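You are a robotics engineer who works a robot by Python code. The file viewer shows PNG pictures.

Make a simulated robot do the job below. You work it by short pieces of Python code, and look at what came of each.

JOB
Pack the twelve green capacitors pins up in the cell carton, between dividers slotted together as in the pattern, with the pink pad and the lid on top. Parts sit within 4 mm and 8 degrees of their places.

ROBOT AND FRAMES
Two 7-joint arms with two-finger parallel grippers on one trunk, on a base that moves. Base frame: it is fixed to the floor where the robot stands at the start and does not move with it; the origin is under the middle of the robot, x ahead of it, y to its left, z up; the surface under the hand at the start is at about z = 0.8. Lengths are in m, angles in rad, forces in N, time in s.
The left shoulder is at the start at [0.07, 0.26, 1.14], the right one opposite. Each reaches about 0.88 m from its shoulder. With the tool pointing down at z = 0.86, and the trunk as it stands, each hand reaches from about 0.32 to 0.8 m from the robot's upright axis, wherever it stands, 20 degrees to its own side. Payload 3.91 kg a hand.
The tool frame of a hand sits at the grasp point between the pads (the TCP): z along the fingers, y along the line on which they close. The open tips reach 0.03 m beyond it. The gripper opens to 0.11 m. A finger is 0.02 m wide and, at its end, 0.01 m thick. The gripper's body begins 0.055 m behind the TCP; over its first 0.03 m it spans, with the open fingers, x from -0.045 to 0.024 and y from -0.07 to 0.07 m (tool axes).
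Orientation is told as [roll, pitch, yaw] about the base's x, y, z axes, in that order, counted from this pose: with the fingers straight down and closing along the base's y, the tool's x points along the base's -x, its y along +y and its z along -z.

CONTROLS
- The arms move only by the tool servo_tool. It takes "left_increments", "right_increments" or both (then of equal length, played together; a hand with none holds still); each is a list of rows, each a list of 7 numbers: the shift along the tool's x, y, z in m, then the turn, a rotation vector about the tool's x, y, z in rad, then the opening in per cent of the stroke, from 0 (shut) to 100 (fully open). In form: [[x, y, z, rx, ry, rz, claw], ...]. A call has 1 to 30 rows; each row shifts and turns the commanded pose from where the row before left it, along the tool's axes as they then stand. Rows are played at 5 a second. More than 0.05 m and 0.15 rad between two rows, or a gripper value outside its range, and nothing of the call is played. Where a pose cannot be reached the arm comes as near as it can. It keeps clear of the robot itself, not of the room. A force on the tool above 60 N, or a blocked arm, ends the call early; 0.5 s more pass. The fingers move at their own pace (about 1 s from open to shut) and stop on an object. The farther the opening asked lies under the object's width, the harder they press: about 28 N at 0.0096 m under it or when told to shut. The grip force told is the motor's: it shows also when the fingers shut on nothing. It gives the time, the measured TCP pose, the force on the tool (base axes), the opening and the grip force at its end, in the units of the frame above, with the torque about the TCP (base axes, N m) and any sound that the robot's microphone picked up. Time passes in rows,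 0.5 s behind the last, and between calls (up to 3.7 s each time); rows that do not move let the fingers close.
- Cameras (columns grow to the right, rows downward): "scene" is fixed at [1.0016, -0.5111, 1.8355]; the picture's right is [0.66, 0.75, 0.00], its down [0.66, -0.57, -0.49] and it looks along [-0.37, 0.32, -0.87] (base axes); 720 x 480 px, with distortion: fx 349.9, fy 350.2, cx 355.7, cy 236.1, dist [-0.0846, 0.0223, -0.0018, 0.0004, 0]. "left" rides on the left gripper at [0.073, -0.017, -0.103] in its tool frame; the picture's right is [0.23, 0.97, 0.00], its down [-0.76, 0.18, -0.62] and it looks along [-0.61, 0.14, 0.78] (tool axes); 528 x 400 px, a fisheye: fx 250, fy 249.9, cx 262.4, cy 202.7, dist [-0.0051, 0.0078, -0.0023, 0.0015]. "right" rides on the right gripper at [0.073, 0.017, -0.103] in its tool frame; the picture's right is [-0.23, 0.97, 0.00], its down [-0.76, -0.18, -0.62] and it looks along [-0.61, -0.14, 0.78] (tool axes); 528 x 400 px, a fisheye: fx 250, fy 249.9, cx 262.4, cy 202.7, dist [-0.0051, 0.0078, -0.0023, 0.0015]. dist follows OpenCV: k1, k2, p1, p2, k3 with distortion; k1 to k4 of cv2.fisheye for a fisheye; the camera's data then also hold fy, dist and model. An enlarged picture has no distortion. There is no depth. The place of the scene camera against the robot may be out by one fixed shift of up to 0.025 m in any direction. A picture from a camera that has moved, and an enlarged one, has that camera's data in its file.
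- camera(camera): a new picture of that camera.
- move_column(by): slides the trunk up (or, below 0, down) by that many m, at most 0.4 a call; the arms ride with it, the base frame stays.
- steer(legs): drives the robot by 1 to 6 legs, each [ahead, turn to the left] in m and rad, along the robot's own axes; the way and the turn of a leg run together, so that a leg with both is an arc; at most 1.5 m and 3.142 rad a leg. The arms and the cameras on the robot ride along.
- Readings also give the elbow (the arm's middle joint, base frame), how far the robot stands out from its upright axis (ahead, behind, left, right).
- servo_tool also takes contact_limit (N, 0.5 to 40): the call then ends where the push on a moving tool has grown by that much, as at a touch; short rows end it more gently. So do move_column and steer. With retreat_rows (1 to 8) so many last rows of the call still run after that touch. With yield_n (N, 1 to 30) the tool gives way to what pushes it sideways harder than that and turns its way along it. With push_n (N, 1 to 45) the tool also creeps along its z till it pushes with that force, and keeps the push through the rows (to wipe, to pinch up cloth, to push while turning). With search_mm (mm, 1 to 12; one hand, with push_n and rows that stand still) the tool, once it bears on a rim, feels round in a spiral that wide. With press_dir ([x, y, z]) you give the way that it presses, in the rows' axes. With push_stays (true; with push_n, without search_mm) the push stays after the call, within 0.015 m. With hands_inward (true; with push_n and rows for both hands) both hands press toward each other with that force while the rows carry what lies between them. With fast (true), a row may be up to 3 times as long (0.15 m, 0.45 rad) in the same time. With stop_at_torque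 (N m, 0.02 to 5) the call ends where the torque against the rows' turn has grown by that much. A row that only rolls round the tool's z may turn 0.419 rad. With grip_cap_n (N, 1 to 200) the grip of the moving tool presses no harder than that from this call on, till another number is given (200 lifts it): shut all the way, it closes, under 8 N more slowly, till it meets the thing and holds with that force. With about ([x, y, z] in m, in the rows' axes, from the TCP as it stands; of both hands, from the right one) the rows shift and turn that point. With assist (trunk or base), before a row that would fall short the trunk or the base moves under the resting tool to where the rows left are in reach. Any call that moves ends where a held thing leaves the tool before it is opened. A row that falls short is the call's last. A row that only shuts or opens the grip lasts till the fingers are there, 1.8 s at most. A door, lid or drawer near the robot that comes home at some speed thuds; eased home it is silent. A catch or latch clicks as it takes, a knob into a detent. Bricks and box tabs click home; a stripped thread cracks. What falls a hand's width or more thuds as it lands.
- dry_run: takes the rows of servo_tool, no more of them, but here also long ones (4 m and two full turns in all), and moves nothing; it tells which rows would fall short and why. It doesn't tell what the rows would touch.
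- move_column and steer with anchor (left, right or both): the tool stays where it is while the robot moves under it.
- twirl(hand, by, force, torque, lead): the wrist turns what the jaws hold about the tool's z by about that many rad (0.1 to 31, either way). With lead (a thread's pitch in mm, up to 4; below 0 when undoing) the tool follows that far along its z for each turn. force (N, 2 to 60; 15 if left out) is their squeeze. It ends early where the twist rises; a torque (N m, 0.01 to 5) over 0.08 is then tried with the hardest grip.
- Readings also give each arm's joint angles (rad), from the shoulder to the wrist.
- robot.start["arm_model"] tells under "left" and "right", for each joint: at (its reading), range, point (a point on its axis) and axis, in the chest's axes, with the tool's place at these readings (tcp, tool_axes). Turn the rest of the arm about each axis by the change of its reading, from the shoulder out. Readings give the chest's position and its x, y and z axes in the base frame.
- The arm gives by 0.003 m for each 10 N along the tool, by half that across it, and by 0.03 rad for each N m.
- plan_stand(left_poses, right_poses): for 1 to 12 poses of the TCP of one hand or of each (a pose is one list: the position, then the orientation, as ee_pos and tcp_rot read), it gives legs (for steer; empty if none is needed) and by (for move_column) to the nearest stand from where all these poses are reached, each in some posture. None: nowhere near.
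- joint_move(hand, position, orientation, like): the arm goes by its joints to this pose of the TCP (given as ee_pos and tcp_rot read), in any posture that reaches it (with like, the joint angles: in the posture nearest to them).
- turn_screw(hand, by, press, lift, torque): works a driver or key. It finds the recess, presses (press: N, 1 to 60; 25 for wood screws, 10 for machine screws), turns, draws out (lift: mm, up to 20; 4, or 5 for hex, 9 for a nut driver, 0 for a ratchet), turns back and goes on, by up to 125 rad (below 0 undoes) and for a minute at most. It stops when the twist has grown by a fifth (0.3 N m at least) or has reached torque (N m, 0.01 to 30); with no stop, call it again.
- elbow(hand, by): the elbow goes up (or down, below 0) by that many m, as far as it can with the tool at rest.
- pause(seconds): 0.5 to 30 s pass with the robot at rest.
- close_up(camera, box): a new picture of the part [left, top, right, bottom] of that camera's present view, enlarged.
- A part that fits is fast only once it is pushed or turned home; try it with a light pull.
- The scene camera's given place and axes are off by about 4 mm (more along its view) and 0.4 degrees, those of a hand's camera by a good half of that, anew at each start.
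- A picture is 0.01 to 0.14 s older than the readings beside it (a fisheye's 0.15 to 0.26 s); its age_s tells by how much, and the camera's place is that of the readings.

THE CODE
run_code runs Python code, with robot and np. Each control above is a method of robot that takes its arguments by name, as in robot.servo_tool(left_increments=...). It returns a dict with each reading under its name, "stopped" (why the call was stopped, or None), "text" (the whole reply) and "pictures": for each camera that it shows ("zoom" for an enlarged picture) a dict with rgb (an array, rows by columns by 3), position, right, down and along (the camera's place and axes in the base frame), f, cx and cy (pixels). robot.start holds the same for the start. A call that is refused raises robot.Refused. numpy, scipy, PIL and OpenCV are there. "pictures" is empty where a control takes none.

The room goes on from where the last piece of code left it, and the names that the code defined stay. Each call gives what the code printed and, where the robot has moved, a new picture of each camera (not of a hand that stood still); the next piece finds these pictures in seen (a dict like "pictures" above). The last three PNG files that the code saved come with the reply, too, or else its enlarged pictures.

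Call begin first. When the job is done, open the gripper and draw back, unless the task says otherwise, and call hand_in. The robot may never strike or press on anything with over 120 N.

Request:
begin()

```text
The code runs in /workdir/runs/start0.
t: 0.0
left_ee_pos: [0.5993, 0.2017, 1.0986]
left_tcp_rot: [0.001, -0.001, 0.0]
left_wrist_force: [0.0, -0.4, 0.1]
left_ft_torque: [-0.01, 0.0, 0.0]
left_width: 0.1099
left_grasp_force: 0.1
left_joint angles: [2.199, 0.23, -2.103, 1.227, -1.461, 0.693, 2.44]
left_elbow: [0.3838, 0.3182, 1.3483]
right_ee_pos: [0.5149, -0.2659, 1.0919]
right_tcp_rot: [0.0, -0.001, 0.001]
right_wrist_force: [0.2, -0.4, 0.0]
right_ft_torque: [0.02, -0.01, -0.03]
right_width: 0.1098
right_grasp_force: 0.2
right_joint angles: [2.279, 0.543, -1.993, 1.73, -1.459, 0.583, 2.66]
right_elbow: [0.333, -0.4305, 1.3518]
trunk travel left (down, up): [-0.65, 0.29]
robot x, y, heading: [-0.0026, -0.0032, -0.005]
stands out: [0.654, 0.284, 0.403, 0.509]
chest position: [-0.0001, -0.0004, 1.1385]
chest axes: [[1.0, 0.0, -0.0002], [0.0, 1.0, 0.0001], [0.0002, -0.0001, 1.0]]
at 0 s; pictures: scene, right, left
```

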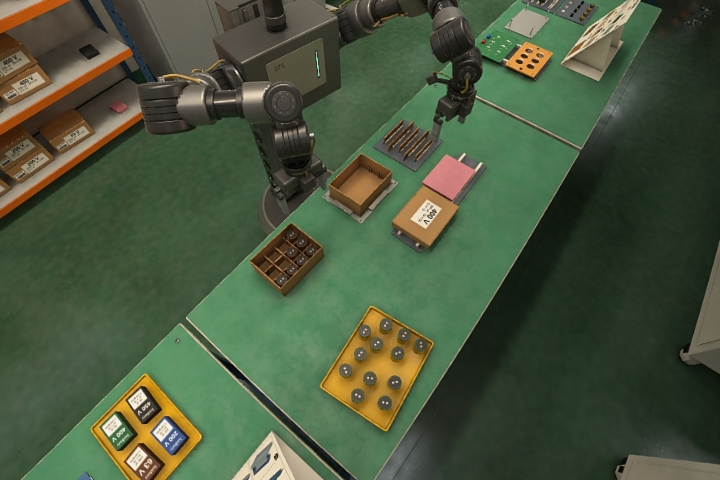

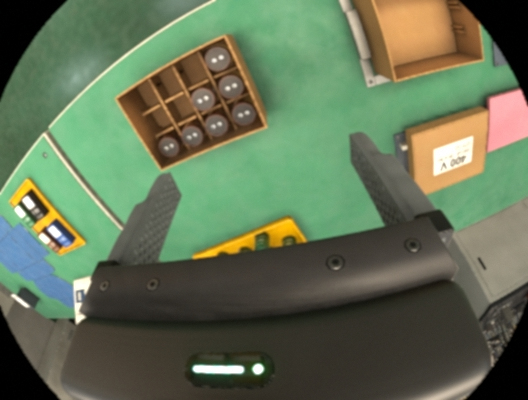

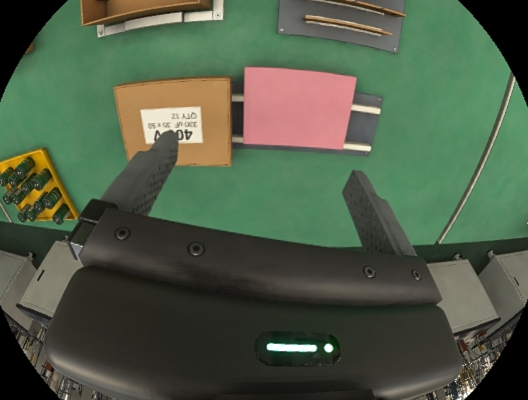

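```python
import json
from PIL import Image
print(robot.start.keys())
for k,v in robot.start['pictures'].items():
    print(k,{a:(b if a!='rgb' else b.shape) for a,b in v.items()})
print(robot.start['arm_model'])
def save(p,name):
    Image.fromarray(p['rgb'] if isinstance(p,dict) else p).save(name)
r=robot.close_up(camera='scene',box=[320,110,500,230]); save(r['pictures']['zoom'],'a.png')
print({a:(b if a!='rgb' else b.shape) for a,b in r['pictures']['zoom'].items()})
r=robot.close_up(camera='scene',box=[230,210,350,300]); save(r['pictures']['zoom'],'b.png')
r=robot.close_up(camera='scene',box=[290,300,490,440]); save(r['pictures']['zoom'],'c.png')
print(r['text'])
```

```text
dict_keys(['stopped', 'text', 't', 'left_ee_pos', 'left_tcp_rot', 'left_wrist_force', 'left_ft_torque', 'left_width', 'left_grasp_force', 'left_joint angles', 'left_elbow', 'right_ee_pos', 'right_tcp_rot', 'right_wrist_force', 'right_ft_torque', 'right_width', 'right_grasp_force', 'right_joint angles', 'right_elbow', 'trunk travel left (down, up)', 'robot x, y, heading', 'stands out', 'chest position', 'chest axes', 'pictures', 'arm_model'])
scene {'position': array([ 1.0016, -0.5111,  1.8355]), 'right': array([0.6573, 0.7536, 0.    ]), 'down': array([ 0.6585, -0.5744, -0.4862]), 'along': array([-0.3664,  0.3196, -0.8738]), 'f': 349.9, 'cx': 355.7, 'cy': 236.1, 'fy': 350.2, 'dist': array([-0.0846,  0.0223, -0.0018,  0.0004,  0.    ]), 'model': 'radial', 'age_s': 0.102, 'rgb': (480, 720, 3)}
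right {'position': array([ 0.4425, -0.2476,  1.1942]), 'right': array([2.266e-01, 9.740e-01, 5.000e-04]), 'down': array([ 0.7622, -0.1777,  0.6225]), 'along': array([ 0.6065, -0.1406, -0.7826]), 'f': 250.0, 'cx': 262.4, 'cy': 202.7, 'fy': 249.9, 'dist': array([-0.0051,  0.0078, -0.0023,  0.0015]), 'model': 'fisheye', 'age_s': 0.203, 'rgb': (400, 528, 3)}
left {'position': array([0.5267, 0.1852, 1.2025]), 'right': array([-0.2278,  0.9737, -0.001 ]), 'down': array([0.7622, 0.179 , 0.6221]), 'along': array([ 0.6059,  0.141 , -0.783 ]), 'f': 250.0, 'cx': 262.4, 'cy': 202.7, 'fy': 249.9, 'dist': array([-0.0051,  0.0078, -0.0023,  0.0015]), 'model': 'fisheye', 'age_s': 0.206, 'rgb': (400, 528, 3)}
{'left': {'at': [2.19964, 0.23021, -2.10347, 1.22766, -1.45997, 0.69272, 2.43927], 'range': [[-1.15192, 2.96706], [-0.40143, 2.56563], [-2.56563, 2.56563], [0.03491, 2.51327], [-1.46608, 1.46608], [-2.00713, 2.00713], [-3.00197, 3.00197]], 'point': [[0.0698, 0.1878, 0.0001], [0.0698, 0.2602, 0.0001], [0.1591, 0.2861, 0.0651], [0.3819, 0.3206, 0.2077], [0.5616, 0.1705, 0.2077], [0.5994, 0.2025, 0.1481], [0.5994, 0.2025, 0.0931]], 'axis': [[0.0, -1.0, 0.0001], [-0.5883, 0.0, 0.8086], [-0.7873, -0.2282, -0.5728], [0.4131, 0.4944, -0.7648], [-0.5874, -0.4971, -0.6386], [-0.646, 0.7634, -0.0001], [0.0, 0.0001, 1.0]], 'slides': [False, False, False, False, False, False, False], 'tcp': [0.5994, 0.2025, -0.0419], 'tool_axes': [[-1.0, 0.0001, 0.0], [0.0001, 1.0, -0.0001], [0.0, -0.0001, -1.0]]}, 'right': {'at': [2.27992, 0.54315, -1.99369, 1.72962, -1.45997, 0.58224, 2.65988], 'range': [[-1.15192, 2.96706], [-0.40143, 2.56563], [-2.56563, 2.56563], [0.03491, 2.51327], [-1.46608, 1.46608], [-2.00713, 2.00713], [-3.00197, 3.00197]], 'point': [[0.0698, -0.1877, 0.0001], [0.0698, -0.2601, 0.0001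], [0.1435, -0.3188, 0.0634], [0.3349, -0.4314, 0.211], [0.4772, -0.2456, 0.2065], [0.515, -0.2653, 0.1418], [0.515, -0.2653, 0.0868]], 'axis': [[0.0, -1.0, 0.0001], [0.6514, 0.0, -0.7588], [0.6496, -0.5168, 0.5577], [-0.4331, 0.3514, 0.8301], [0.7403, -0.3868, 0.5499], [0.4632, 0.8863, -0.0002], [0.0, -0.0002, -1.0]], 'slides': [False, False, False, False, False, False, False], 'tcp': [0.515, -0.2654, -0.0482], 'tool_axes': [[-1.0, -0.0001, 0.0], [-0.0001, 1.0, -0.0002], [0.0, -0.0002, -1.0]]}}
{'position': array([ 1.0016, -0.5111,  1.8355]), 'right': array([0.6573, 0.7536, 0.    ]), 'down': array([ 0.6585, -0.5744, -0.4862]), 'along': array([-0.3664,  0.3196, -0.8738]), 'f': 1371.4, 'cx': 141.3, 'cy': 505.3, 'age_s': 0.102, 'rgb': (482, 720, 3)}
3.25 times; it has an f, cx and cy of its own
at 0 s; pictures: a.png, b.png, c.png
```

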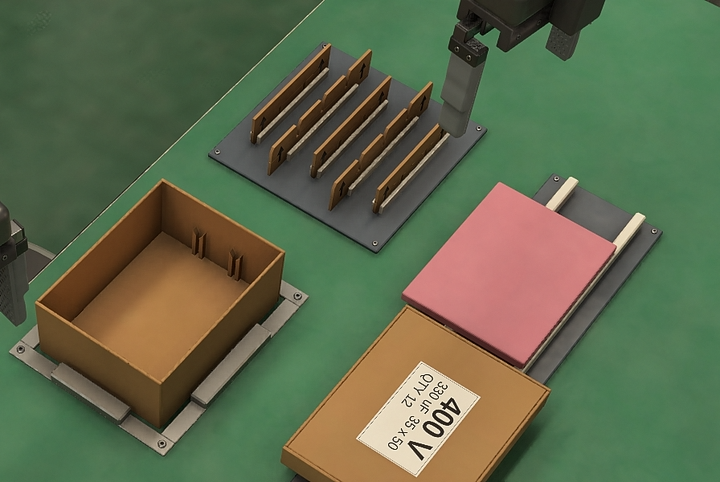

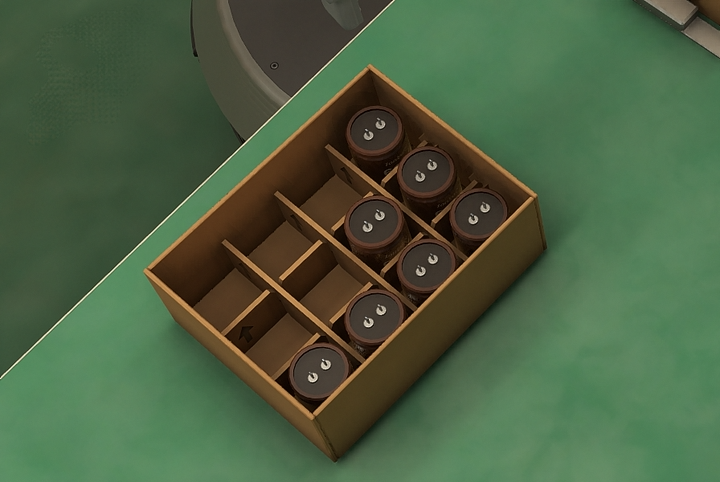

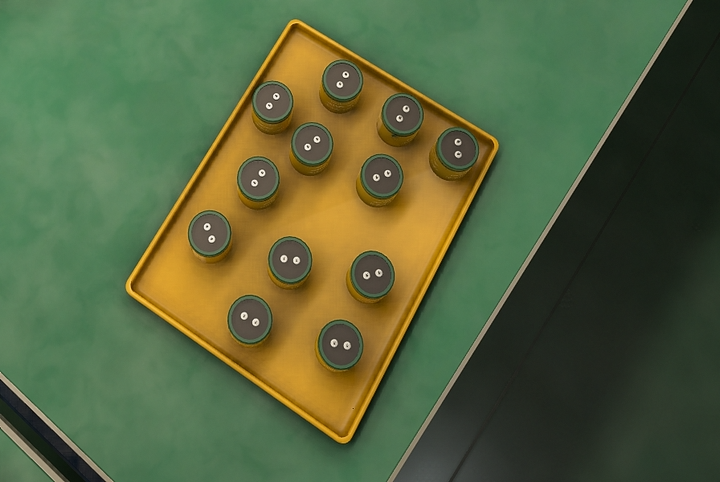

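```python
Z={}
def zoom(cam,box,name):
    r=robot.close_up(camera=cam,box=box); p=r['pictures']['zoom']; save(p,name); Z[name]=p; return p
zoom('scene',[365,110,455,175],'a.png')
zoom('scene',[318,148,408,228],'b.png')
zoom('scene',[245,218,335,298],'c.png')
print(Z['a.png']['rgb'].shape)
```

```text
(482, 720, 3)
at 0 s; pictures: a.png, b.png, c.png
```

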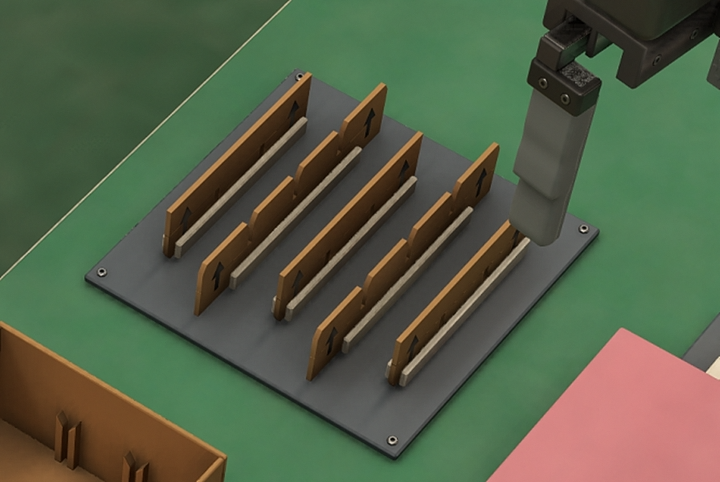

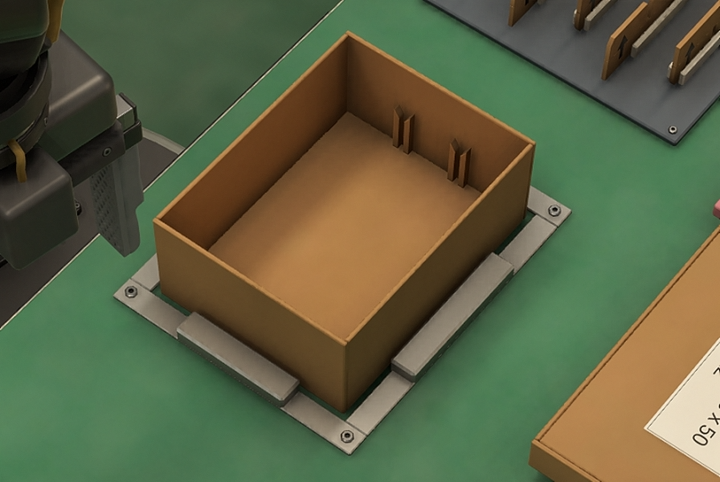

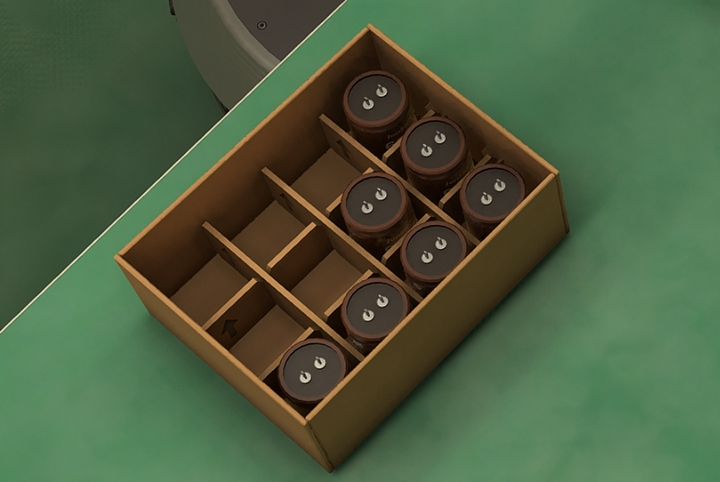

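```python
import cv2
from scipy.spatial.transform import Rotation as Rot
R0=np.diag([-1.,1,-1])
def rpy2R(rpy): return Rot.from_euler('xyz',rpy).as_matrix()@R0
def R2rpy(R): return Rot.from_matrix(R@R0).as_euler('xyz')
def camR(p):
    M=np.array([p['right'],p['down'],p['along']]).T
    U,S,Vt=np.linalg.svd(M); return U@Vt
def ray(p,uv):
    uv=np.array(uv,float).reshape(-1,1,2)
    K=np.array([[p['f'],0,p['cx']],[0,p.get('fy',p['f']),p['cy']],[0,0,1]])
    m=p.get('model')
    if m=='fisheye':
        xy=(uv.reshape(-1,2)-[p['cx'],p['cy']])/[p['f'],p.get('fy',p['f'])]
        td=np.linalg.norm(xy,axis=1); th=td.copy(); k=p['dist']
        for i in range(20): th=td/(1+k[0]*th**2+k[1]*th**4+k[2]*th**6+k[3]*th**8)
        d=np.c_[xy/np.maximum(td,1e-9)[:,None]*np.sin(th)[:,None],np.cos(th)]
    else:
        if m=='radial': n=cv2.undistortPoints(uv,K,np.array(p['dist'])).reshape(-1,2)
        else: n=(uv.reshape(-1,2)-[p['cx'],p['cy']])/p['f']
        d=np.c_[n,np.ones(len(n))]; d/=np.linalg.norm(d,axis=1)[:,None]
    return (camR(p)@d.T).T
def onz(p,uv,z):
    d=ray(p,uv); o=np.array(p['position']); t=(z-o[2])/d[:,2]
    out=o+d*t[:,None]
    return out[0] if np.ndim(uv)==1 else out
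def proj(p,X):
    X1=np.atleast_2d(X); c=(camR(p).T@(X1-p['position']).T).T
    m=p.get('model'); fy=p.get('fy',p['f'])
    if m=='fisheye':
        r=np.linalg.norm(c[:,:2],axis=1); th=np.arctan2(r,c[:,2]); k=p['dist']
        td=th*(1+k[0]*th**2+k[1]*th**4+k[2]*th**6+k[3]*th**8)
        n=c[:,:2]/np.maximum(r,1e-9)[:,None]*td[:,None]
    else:
        n=c[:,:2]/c[:,2:]
        if m=='radial':
            k1,k2,p1,p2,k3=p['dist']; r2=(n**2).sum(1); x,y=n.T
            s=1+k1*r2+k2*r2**2+k3*r2**3
            n=np.c_[x*s+2*p1*x*y+p2*(r2+2*x*x), y*s+p1*(r2+2*y*y)+2*p2*x*y]
    out=n*[p['f'],fy]+[p['cx'],p['cy']]
    return out[0] if np.ndim(X)==1 else out
def tri(obs):
    A=np.zeros((3,3)); b=np.zeros(3); L=[]
    for p,uv in obs:
        d=ray(p,uv)[0]; o=np.array(p['position']); M=np.eye(3)-np.outer(d,d); A+=M; b+=M@o; L.append((M,o))
    X=np.linalg.solve(A,b); return X,[round(float(np.linalg.norm(M@(X-o)))*1000,1) for M,o in L]
np.set_printoptions(precision=4,suppress=True,linewidth=160)
a,b,c=Z['a.png'],Z['b.png'],Z['c.png']
print('rack',onz(a,[(85,281),(395,459),(600,234),(298,68)],0.803))
print('carton top',onz(b,[(154,220),(345,345),(535,143),(347,31)],0.865))
print('carton bot',onz(b,[(345,412),(160,297),(528,214)],0.8))
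print('pattern top',onz(c,[(114,257),(309,421),(558,174),(369,24)],0.865))
print('pattern bot',onz(c,[(331,472),(569,230)],0.8))
s=robot.start['pictures']['scene']
print('tray',onz(s,[(371,306),(434,343),(386,432),(320,386)],0.81))
print('lid',onz(s,[(392,222),(428,246),(459,207),(423,185)],0.83))
print('pad',onz(s,[(422,182),(453,200),(476,171),(447,155)],0.83))
```

```text
rack [[0.311  0.1803 0.803 ]
 [0.5082 0.2185 0.803 ]
 [0.472  0.4174 0.803 ]
 [0.271  0.383  0.803 ]]
carton top [[ 0.3787 -0.0917  0.865 ]
 [ 0.5162 -0.0662  0.865 ]
 [ 0.4824  0.1134  0.865 ]
 [ 0.3442  0.0876  0.865 ]]
carton bot [[ 0.519  -0.0675  0.8   ]
 [ 0.3844 -0.0973  0.8   ]
 [ 0.4851  0.1132  0.8   ]]
pattern top [[ 0.4444 -0.461   0.865 ]
 [ 0.5828 -0.4372  0.865 ]
 [ 0.5563 -0.2601  0.865 ]
 [ 0.4167 -0.2805  0.865 ]]
pattern bot [[ 0.5852 -0.4398  0.8   ]
 [ 0.5576 -0.2603  0.8   ]]
tray [[ 0.7846 -0.2604  0.81  ]
 [ 0.988  -0.1981  0.81  ]
 [ 1.0652 -0.4616  0.81  ]
 [ 0.8623 -0.5198  0.81  ]]
lid [[ 0.6194 -0.0156  0.83  ]
 [ 0.7622  0.0094  0.83  ]
 [ 0.7289  0.2029  0.83  ]
 [ 0.5808  0.177   0.83  ]]
pad [[0.5691 0.1841 0.83  ]
 [0.6955 0.2094 0.83  ]
 [0.6656 0.375  0.83  ]
 [0.5426 0.3513 0.83  ]]
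at 0 s; pictures: none, as the robot has not moved
```

```python
zoom('scene',[460,0,670,110],'a.png')
zoom('scene',[70,360,350,480],'b.png')
zoom('scene',[380,145,500,260],'c.png')
```

```text
at 0 s; pictures: a.png, b.png, c.png
```

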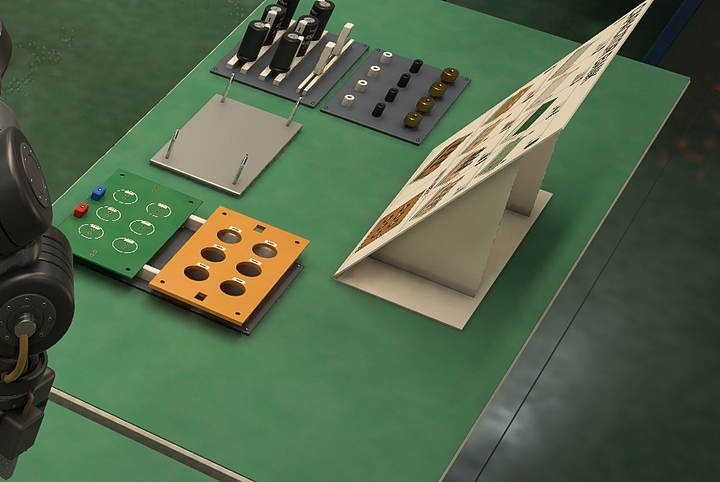

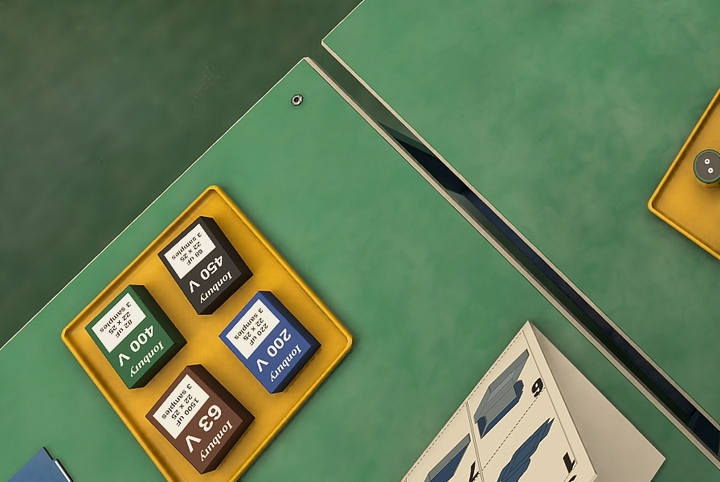

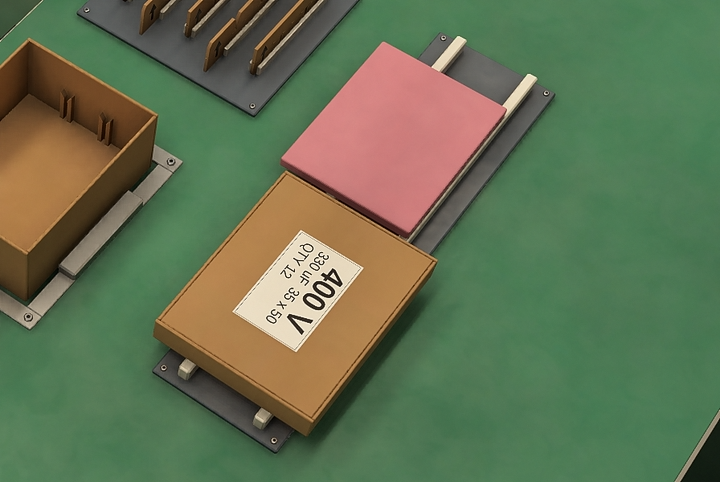

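```python
import time
S={'last':robot.start}
GR={'left':100.,'right':100.}
def upd(r):
    if 'left_ee_pos' in r: S['last']=r
    return r
def pose(h):
    r=S['last']; return np.array(r[h+'_ee_pos'],float), rpy2R(r[h+'_tcp_rot'])
def mkrows(p0,Ra,p1,Rb,g,step=0.04,rstep=0.12,n=None):
    rv=Rot.from_matrix(Ra.T@Rb).as_rotvec(); d=np.array(p1)-p0
    if n is None: n=max(1,int(np.ceil(max(np.linalg.norm(d)/step,np.linalg.norm(rv)/rstep)-1e-9)))
    rows=[]; R=Ra.copy(); dR=Rot.from_rotvec(rv/n).as_matrix()
    for i in range(n):
        rows.append([float(x) for x in list(R.T@d/n)+list(rv/n)+[g]]); R=R@dR
    return rows
def brief(h,r=None):
    r=r or S['last']
    print(h,'t',r['t'],'pos',np.array(r[h+'_ee_pos']),'rot',np.array(r[h+'_tcp_rot']),'F',r[h+'_wrist_force'],'T',r[h+'_ft_torque'],'w',r[h+'_width'],'gf',r[h+'_grasp_force'],'stopped:',r['stopped'])
def play(h,rows,**kw):
    r=None
    for i in range(0,len(rows),30):
        r=upd(robot.servo_tool(**{h+'_increments':rows[i:i+30]},**kw))
        if r['stopped']: break
    GR[h]=rows[-1][6]
    return r
def goto(h,p=None,R=None,g=None,step=0.04,rstep=0.12,quiet=False,**kw):
    p0,Ra=pose(h)
    if p is None: p=p0
    if R is None: R=Ra
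    if np.ndim(R)==1: R=rpy2R(R)
    if g is None: g=GR[h]
    r=play(h,mkrows(p0,Ra,p,R,g,step,rstep),**kw)
    if not quiet or r['stopped']: brief(h,r)
    return r
def dry(h,p,R,g=100):
    p0,Ra=pose(h)
    if np.ndim(R)==1: R=rpy2R(R)
    rows=mkrows(p0,Ra,p,R,g,n=10)
    return robot.dry_run(**{h+'_increments':rows})['text']
def cam(c,name=None):
    r=robot.camera(camera=c); p=r['pictures'][c]
    if name: save(p,name); Z[name]=p
    return p
print('edge',onz(s,[(187,318),(300,208),(430,83)],0.8),'far',onz(s,[(380,470),(578,151)],0.8))
print(dry('left',[0.40,0.30,1.0],[0,0,0.19]))
print(dry('left',[0.40,0.30,1.0],[0,0.5,0.19]))
print(dry('right',[0.95,-0.4,0.86],[0,0,0.0]))
print(robot.plan_stand(right_poses=[[1.0,-0.43,0.86,0,0,0],[0.43,0.01,0.9,0,0,0.19]])['text'])
```

```text
edge [[ 0.4443 -0.7109  0.8   ]
 [ 0.3513 -0.2066  0.8   ]
 [ 0.1874  0.6505  0.8   ]] far [[ 1.1203 -0.533   0.8   ]
 [ 0.8653  0.8107  0.8   ]]
left hand would fall short: row 7, 8, 9, 10 (row 7: joint 5, 7 at its end (1 is at the shoulder); short by 0.006 m and 0.0 rad; the last pose is in reach with the trunk moved by -0.15 m; with assist the robot looks for a place from which the rows are in reach)
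every row is in reach
right hand would fall short: row 5, 6, 7, 8, 9, 10 (row 5: joint 3 at its end (1 is at the shoulder); short by 0.047 m and 0.0 rad; no clear posture reaches the last pose from here; it does with the base 0.3 m ahead and 0.0 to the left; with assist the robot looks for a place from which the rows are in reach)
legs: [[0.0, -0.785], [0.3182, 0.0], [0.0, 1.833]]
by: 0.0
at 0 s; pictures: scene
```

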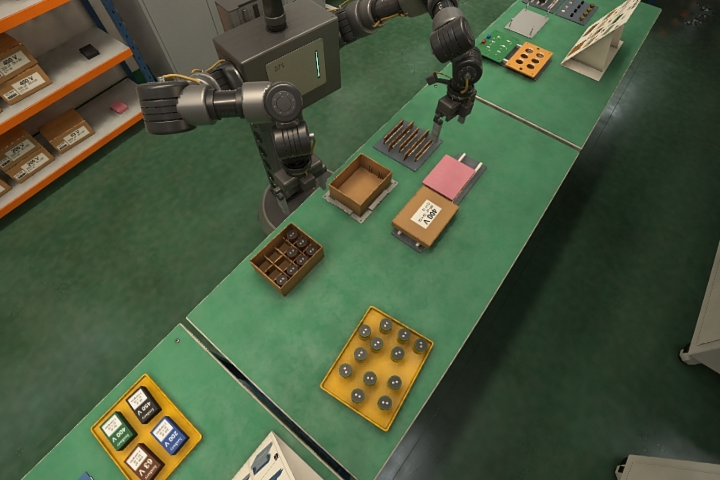

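```python
TH=0.187
print(dry('left',[0.42,0.31,0.97],[0,0.3,TH]))
print(dry('right',[0.47,-0.03,0.98],[0,0.3,TH]))
goto('left',[0.42,0.33,1.0],[0,0.3,TH])
goto('right',[0.47,-0.03,1.0],[0,0.3,TH])
```

```text
every row is in reach
every row is in reach
left t 1.9 pos [0.4194 0.33   0.9988] rot [-0.002  0.303  0.182] F [0.1, -0.1, 0.8] T [-0.01, 0.02, 0.02] w 0.1099 gf 0.1 stopped: None
right t 3.8 pos [ 0.4702 -0.0296  1.0013] rot [0.    0.301 0.182] F [-0.1, 0.3, -0.1] T [0.01, 0.0, 0.0] w 0.1098 gf 0.1 stopped: None
at 4 s; pictures: scene, right, left
```

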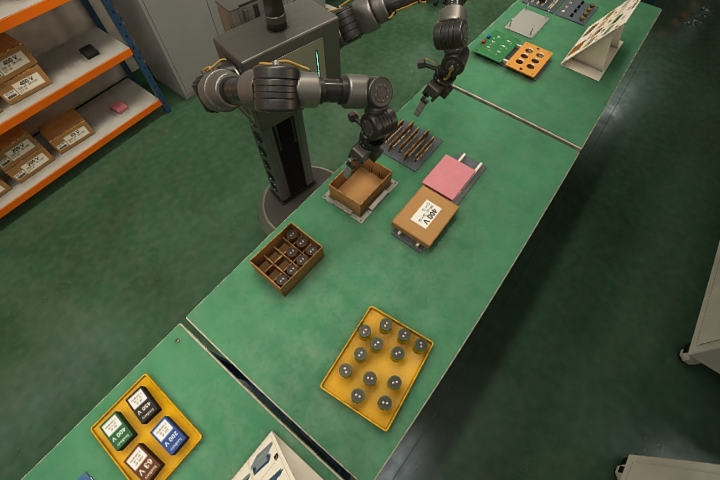

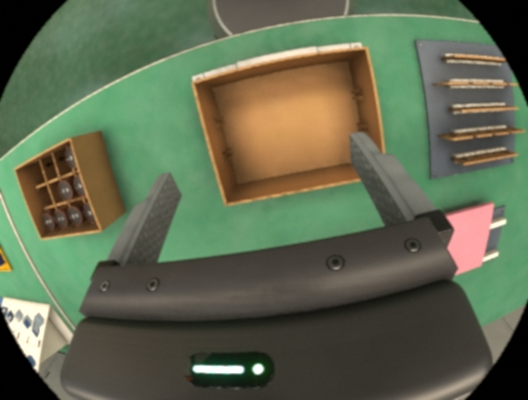

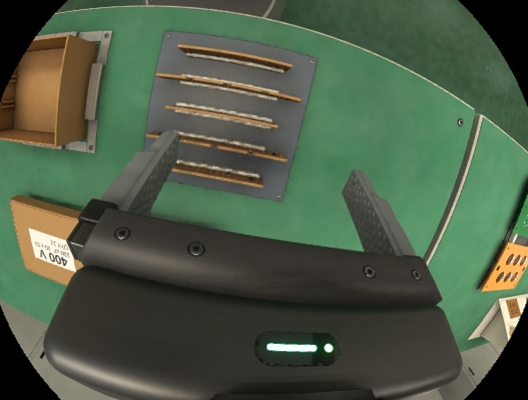

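```python
goto('left',[0.45,0.31,0.99],[0,0.3,TH])
V={}
V['L1']=zoom('left',[130,10,350,200],'a.png')
V['R1']=zoom('right',[175,25,405,215],'b.png')
V['S1']=zoom('scene',[370,115,450,175],'c.png')
for k in V: print(k,{a:(b if a!='rgb' else b.shape) for a,b in V[k].items()})
```

```text
left t 4.5 pos [0.4502 0.3099 0.9896] rot [0.006 0.298 0.193] F [0.4, 0.0, 0.1] T [0.0, -0.03, 0.01] w 0.1099 gf 0.0 stopped: None
L1 {'position': array([0.4157, 0.2851, 1.1099]), 'right': array([-0.399 ,  0.9141,  0.0731]), 'down': array([0.8606, 0.3458, 0.3739]), 'along': array([ 0.3166,  0.2121, -0.9245]), 'f': 427.7, 'cx': 327.7, 'cy': 504.8, 'age_s': 0.191, 'rgb': (528, 528, 3)}
R1 {'position': array([ 0.4296, -0.0193,  1.1205]), 'right': array([ 0.0378,  0.9971, -0.0668]), 'down': array([ 0.929 , -0.0104,  0.37  ]), 'along': array([ 0.3682, -0.0762, -0.9267]), 'f': 420.9, 'cx': 188.2, 'cy': 463.7, 'age_s': 0.22, 'rgb': (528, 528, 3)}
S1 {'position': array([ 1.0016, -0.5111,  1.8355]), 'right': array([0.6573, 0.7536, 0.    ]), 'down': array([ 0.6585, -0.5744, -0.4862]), 'along': array([-0.3664,  0.3196, -0.8738]), 'f': 2742.9, 'cx': -71.2, 'cy': 961.4, 'age_s': 0.086, 'rgb': (482, 720, 3)}
at 5 s; pictures: scene, left, a.png, b.png, c.png
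```

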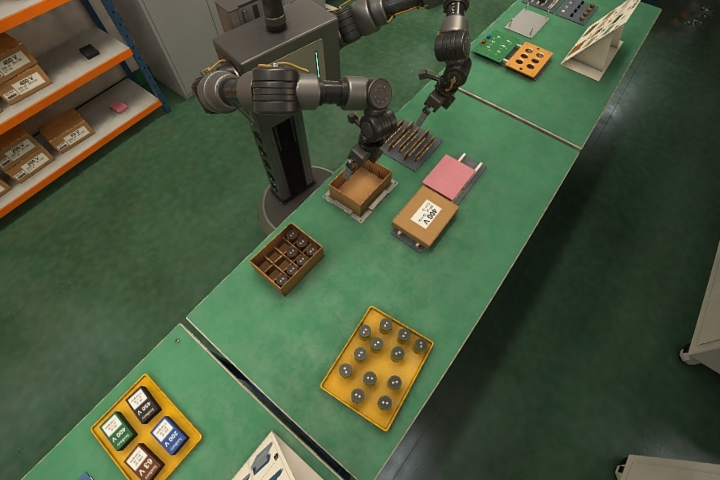

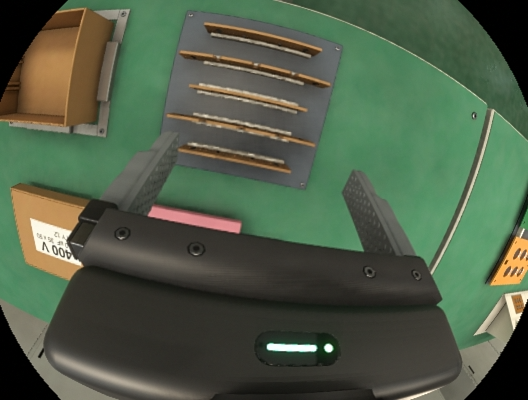

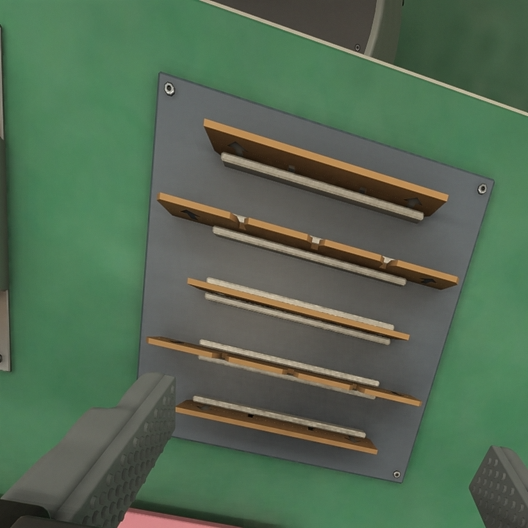

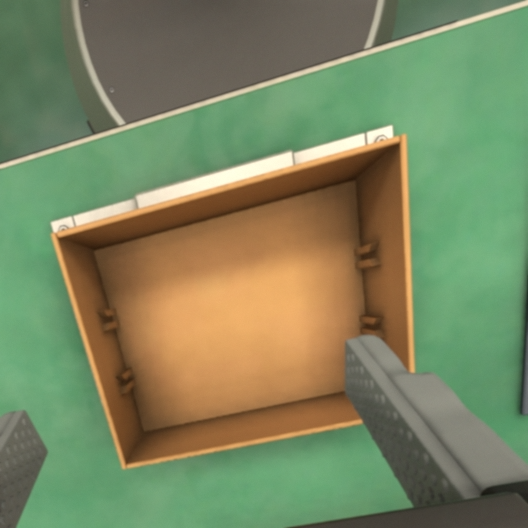

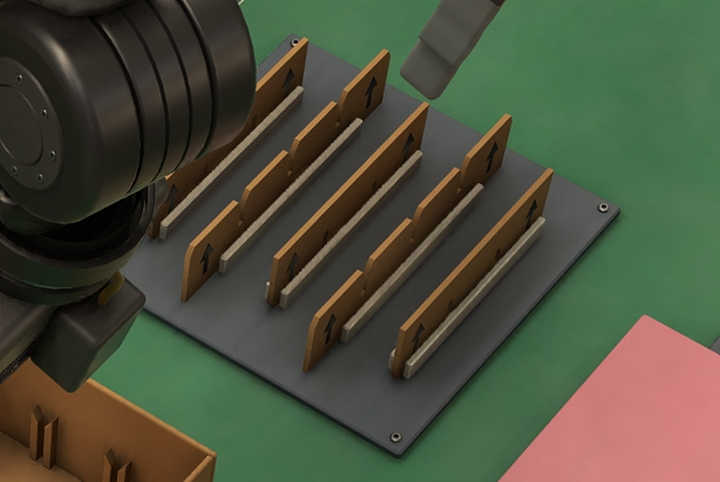

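```python
goto('right',[0.47,-0.33,1.05],[0,0.0,0])
L1=V['L1']; S1=V['S1']
scr=onz(L1,[(169,89),(482,189),(397,475)],0.804); print(scr)
print(onz(Z['b.png'] if False else b,[(131,292),(347,436),(554,211)],0.804))
print(onz(S1,[(395,437),(603,208),(295,42)],0.804))
def zoomat(c,X,half=22,p=None):
    p=p or cam(c); uv=proj(p,np.array(X))
    H,W=p['rgb'].shape[:2]
    box=[max(0,uv[0]-half),max(0,uv[1]-half),min(W,uv[0]+half),min(H,uv[1]+half)]
    r=robot.close_up(camera=c,box=[float(x) for x in box]); return r['pictures']['zoom']
pl=cam('left')
zs=[zoomat('left',X,p=pl) for X in scr]
for z in zs: print(z['f'],z['rgb'].shape,z['cx'],z['cy'],z['along'])
save(np.hstack([z['rgb'] for z in zs]),'a.png')
```

```text
right t 6.7 pos [ 0.4714 -0.3284  1.0511] rot [0.    0.004 0.006] F [0.7, 0.3, -0.6] T [-0.01, -0.02, -0.01] w 0.1098 gf 0.0 stopped: None
[[0.3292 0.1774 0.804 ]
 [0.2951 0.3597 0.804 ]
 [0.4782 0.3946 0.804 ]]
[[ 0.3725 -0.1097  0.804 ]
 [ 0.5339 -0.0792  0.804 ]
 [ 0.4959  0.1244  0.804 ]]
[[0.4989 0.2253 0.804 ]
 [0.4641 0.4122 0.804 ]
 [0.277  0.378  0.804 ]]
1582.5 (528, 528, 3) 863.9 1784.8 [ 0.3175  0.2096 -0.9248]
1671.1 (528, 528, 3) -360.3 1520.3 [ 0.3175  0.2096 -0.9248]
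1969.7 (528, 528, 3) -59.1 399.2 [ 0.3175  0.2096 -0.9248]
at 7 s; pictures: scene, right, a.png
```

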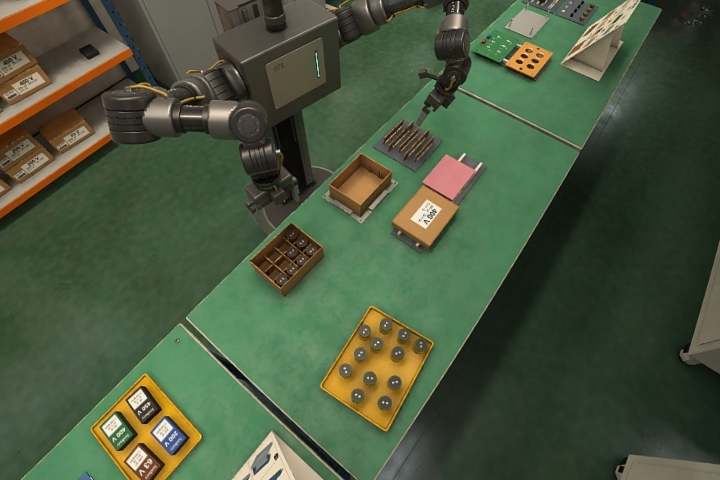

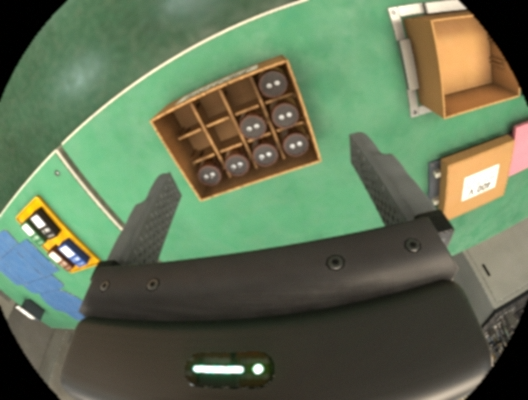

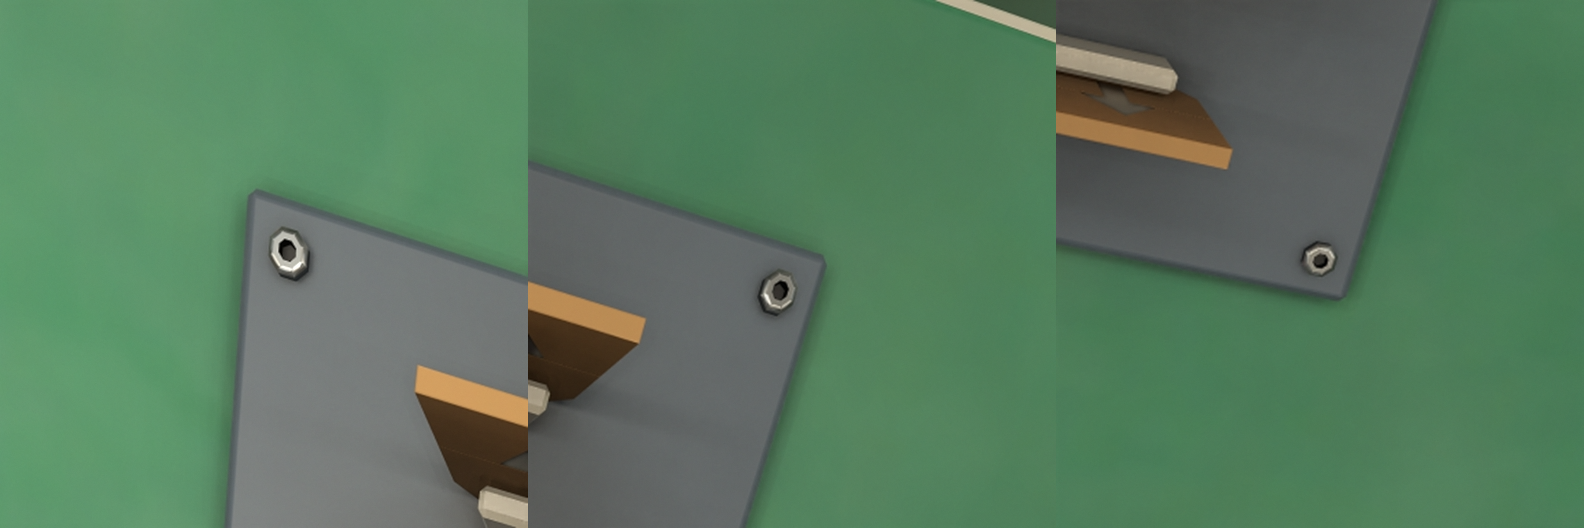

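```python
U=np.array([np.cos(TH),np.sin(TH),0]); W_=np.array([-np.sin(TH),np.cos(TH),0]); EZ=np.array([0,0,1.])
def planeview(p,C,e1,e2,h1,h2,res):
    # image columns along e1, rows along e2, centred on C
    a=np.arange(-h1,h1+1e-9,res); bb=np.arange(-h2,h2+1e-9,res)
    A,B=np.meshgrid(a,bb); X=np.array(C)+A[...,None]*e1+B[...,None]*e2
    uv=proj(p,X.reshape(-1,3)).reshape(A.shape+(2,)).astype(np.float32)
    return cv2.remap(p['rgb'],uv[...,0],uv[...,1],cv2.INTER_LINEAR),a,bb
def findscrew(z,X,h=0.012):
    res=0.0001
    im,a,bb=planeview(z,X,np.array([1.,0,0]),np.array([0,1.,0]),h,h,res)
    g=im.astype(np.float32).mean(2)
    yy,xx=np.mgrid[-26:27,-26:27]; rr=np.hypot(xx,yy)
    T=np.where(rr<12.5,0,1).astype(np.float32); T=cv2.GaussianBlur(T,(0,0),1.5); M=(rr<=23).astype(np.float32)
    Tm=(T-(T*M).sum()/M.sum())*M
    lg=np.log(g+10)
    sc=cv2.filter2D(lg,-1,Tm)/ (Tm*T).sum()
    sc[:26]=sc[-26:]=0; sc[:,:26]=sc[:,-26:]=0
    j,i=np.unravel_index(sc.argmax(),sc.shape)
    Y=np.array(X)+[a[i],bb[j],0]
    vis=im.copy(); cv2.circle(vis,(int(i),int(j)),13,(255,0,0),1)
    return proj(z,Y),Y,float(sc[j,i]),vis
out=[findscrew(z,[X[0],X[1],0.806]) for z,X in zip(zs,scr)]
print([o[1:3] for o in out])
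save(np.hstack([o[3] for o in out]),'a.png')
print(zs[0].keys(), S['last']['left_ee_pos'],S['last']['left_tcp_rot'],zs[0]['position'])
```

```text
[(array([0.3292, 0.1792, 0.806 ]), 1.467471957206726), (array([0.2953, 0.3603, 0.806 ]), 1.369651198387146), (array([0.4765, 0.3942, 0.806 ]), 1.2871168851852417)]
dict_keys(['position', 'right', 'down', 'along', 'f', 'cx', 'cy', 'age_s', 'rgb']) [0.4507, 0.3099, 0.9901] [0.004, 0.297, 0.194] [0.4148 0.2859 1.1097]
at 7 s; pictures: a.png
```

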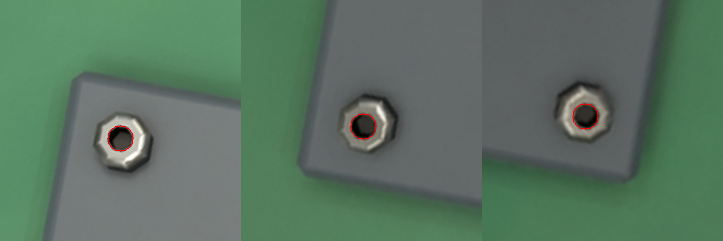

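```python
off=np.array([0.017,0.018,0])
SC={'r0':[0.3292,0.1792,0.806],'r1':[0.2953,0.3603,0.806],'r2':[0.4765,0.3942,0.806],'r3':[0.5104,0.2131,0.806],
    'c0':np.array([0.3725,-0.1097,0.806])-off+[0.03,0.003,0]*np.array(1)*0,'c1':np.array([0.5339,-0.0792,0.806])-off,'c2':np.array([0.4959,0.1244,0.806])-off}
SC={k:np.array(v,float) for k,v in SC.items()}
SC['c3']=SC['c0']+SC['c2']-SC['c1']
pl=cam('left')
for k in SC: print(k,SC[k],proj(pl,SC[k]))
zs=[zoomat('left',SC[k],p=pl) for k in ['c2','c3']]
out=[findscrew(z,SC[k],0.03) for z,k in zip(zs,['c2','c3'])]
print([o[1:3] for o in out])
save(np.hstack([o[3] for o in out]),'a.png')
for P,R in [([0.42,0.22,1.0],[0,0,TH-np.pi/2]),([0.42,0.22,1.0],[0,0.3,TH-np.pi/2]),([0.42,0.02,1.0],[0,0.3,TH-np.pi/2]),([0.42,0.02,0.86],[0,0.,TH-np.pi/2]),([0.35,0.28,0.86],[0,0.,TH-np.pi/2])]:
    print(dry('left',P,R))
```

```text
r0 [0.3292 0.1792 0.806 ] [191.7732  14.9226]
r1 [0.2953 0.3603 0.806 ] [338.9727  48.8168]
r2 [0.4765 0.3942 0.806 ] [303.045  185.2312]
r3 [0.5104 0.2131 0.806 ] [162.9388 157.8834]
c0 [ 0.3555 -0.1277  0.806 ] [23.6699  6.4555]
c1 [ 0.5169 -0.0972  0.806 ] [  8.2809 104.5215]
c2 [0.4789 0.1064 0.806 ] [100.9978 110.0894]
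c3 [0.3175 0.0759 0.806 ] [126.6759  -8.0624]
[(array([0.5058, 0.1169, 0.806 ]), 1.8099915981292725), (array([0.3056, 0.0814, 0.806 ]), 0.8913559317588806)]
every row is in reach
every row is in reach
every row is in reach
every row is in reach
every row is in reach
at 7 s; pictures: scene, a.png
```

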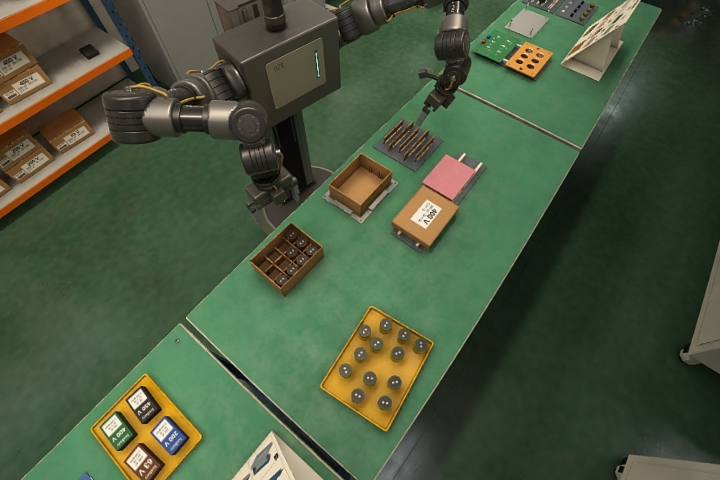

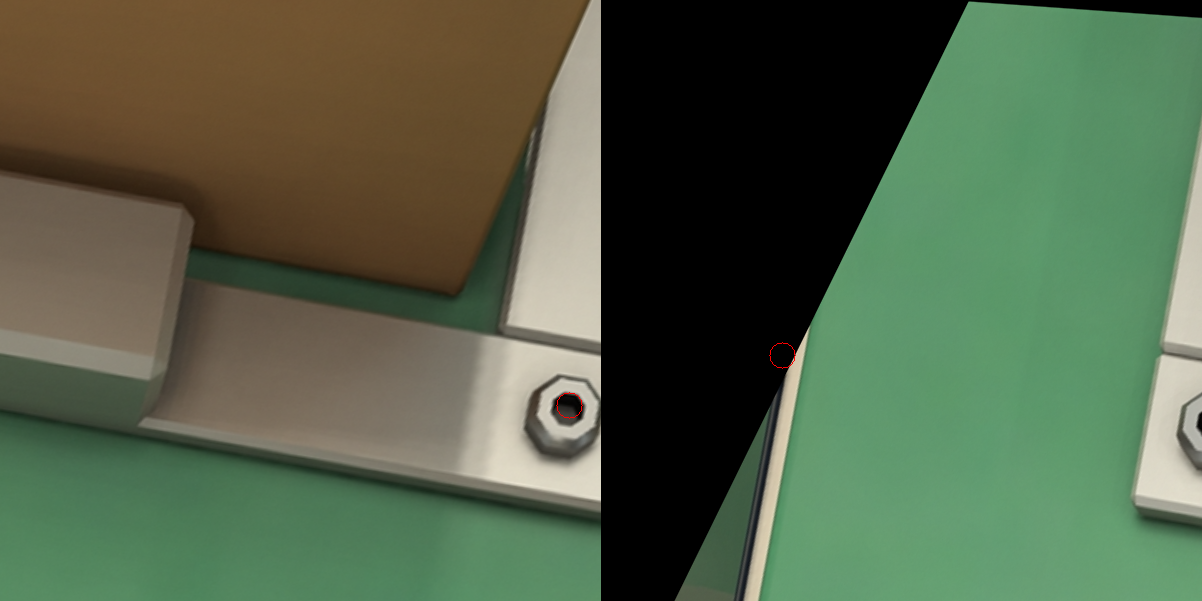

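```python
o2=np.array([0.5058,0.1169,0.806])-np.array([0.4959,0.1244,0.806])
SC['c2']=np.array([0.5058,0.1169,0.806]); SC['c1']=np.array([0.5339,-0.0792,0.806])+o2; SC['c0']=np.array([0.3725,-0.1097,0.806])+o2; SC['c3']=SC['c0']+SC['c2']-SC['c1']
def gripmask(uv):
    # True if the pixel is likely free of the left gripper
    x,y=uv
    if not(12<x<516 and 12<y<205): return False
    if np.hypot(x-262,y-202)>290: return False
    return True
CAL=[]
def calview(h='left',tag=None,SCd=None,hh=0.012):
    SCd=SCd or SC
    p=cam(h); rec={'p':p,'obs':{},'read':S['last'],'vis':[],'h':h}
    for k,X in SCd.items():
        uv=proj(p,X)
        if not gripmask(uv): continue
        z=zoomat(h,X,p=p)
        uvz,Y,sc,vis=findscrew(z,X,hh)
        vis=cv2.resize(vis,(120,120),interpolation=cv2.INTER_AREA); cv2.putText(vis,'%d%s %.1f'%(len(CAL),k,sc),(2,12),0,0.4,(255,255,0),1)
        rec['vis'].append(vis)
        d=camR(z).T@ray(z,uvz)[0]
        rec['obs'][k]=(d,sc,Y)
    CAL.append(rec); return rec
def sheet(ims,n=10):
    ims=list(ims); 
    while len(ims)%n: ims.append(np.zeros_like(ims[0]))
    return np.vstack([np.hstack(ims[i:i+n]) for i in range(0,len(ims),n)])
calview()
Y9=TH-np.pi/2
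for P,R in [([0.45,0.2,1.0],[0,0.3,TH]),([0.36,0.2,1.02],[0,0.0,TH-0.3]),([0.42,0.30,0.97],[0,0.0,TH-0.8]),([0.39,0.28,0.98],[0,0.0,Y9]),([0.39,0.28,0.98],[0,0.35,Y9]),([0.41,0.17,0.97],[0,0.0,Y9]),([0.44,0.05,0.98],[0,0.,Y9]),([0.44,0.0,0.98],[0,0.35,Y9])]:
    t=dry('left',P,R)
    if 'every row' not in t: print('skip',P,R,t); continue
    goto('left',P,R); robot.pause(seconds=0.5); upd(robot.pause(seconds=0.5)); calview()
save(sheet([v for r in CAL for v in r['vis']]),'a.png')
```

```text
skip [0.45, 0.2, 1.0] [0, 0.3, 0.187] left hand would fall short: row 8, 9, 10 (row 8: joint 5, 7 at its end (1 is at the shoulder); short by 0.01 m and 0.0 rad; another posture of the arm reaches the last pose; with assist the robot looks for a place from which the rows are in reach)
skip [0.36, 0.2, 1.02] [0, 0.0, -0.11299999999999999] left hand would fall short: row 4, 5, 6, 7, 8, 9, 10 (row 4: joint 5, 7 at its end (1 is at the shoulder); short by 0.005 m and 0.017 rad; another posture of the arm reaches the last pose; with assist the robot looks for a place from which the rows are in reach)
left t 8.6 pos [0.4182 0.3008 0.9699] rot [ 0.    -0.002 -0.615] F [-0.5, -0.5, -0.1] T [-0.02, 0.03, 0.03] w 0.1099 gf 0.1 stopped: None
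left t 11.4 pos [0.3914 0.2791 0.982 ] rot [-0.002 -0.006 -1.388] F [-0.3, -0.3, 0.3] T [0.02, 0.02, 0.04] w 0.1099 gf 0.0 stopped: None
left t 13.6 pos [0.3903 0.2816 0.9796] rot [-0.003  0.357 -1.384] F [-0.5, -0.2, 0.1] T [0.02, -0.02, 0.03] w 0.1099 gf 0.1 stopped: None
left t 15.7 pos [0.4102 0.169  0.9691] rot [ 0.001  0.003 -1.385] F [-0.2, 0.1, -0.1] T [0.0, 0.01, 0.02] w 0.1099 gf 0.0 stopped: None
left t 18.0 pos [0.4383 0.0481 0.9806] rot [ 0.     0.008 -1.377] F [0.6, -0.8, 0.3] T [-0.06, -0.03, 0.01] w 0.1099 gf 0.0 stopped: None
left t 20.2 pos [0.4412 0.0008 0.9811] rot [-0.005  0.348 -1.385] F [1.1, -0.1, -0.4] T [0.02, -0.01, 0.01] w 0.1099 gf 0.0 stopped: None
at 21 s; pictures: scene, left, a.png
```

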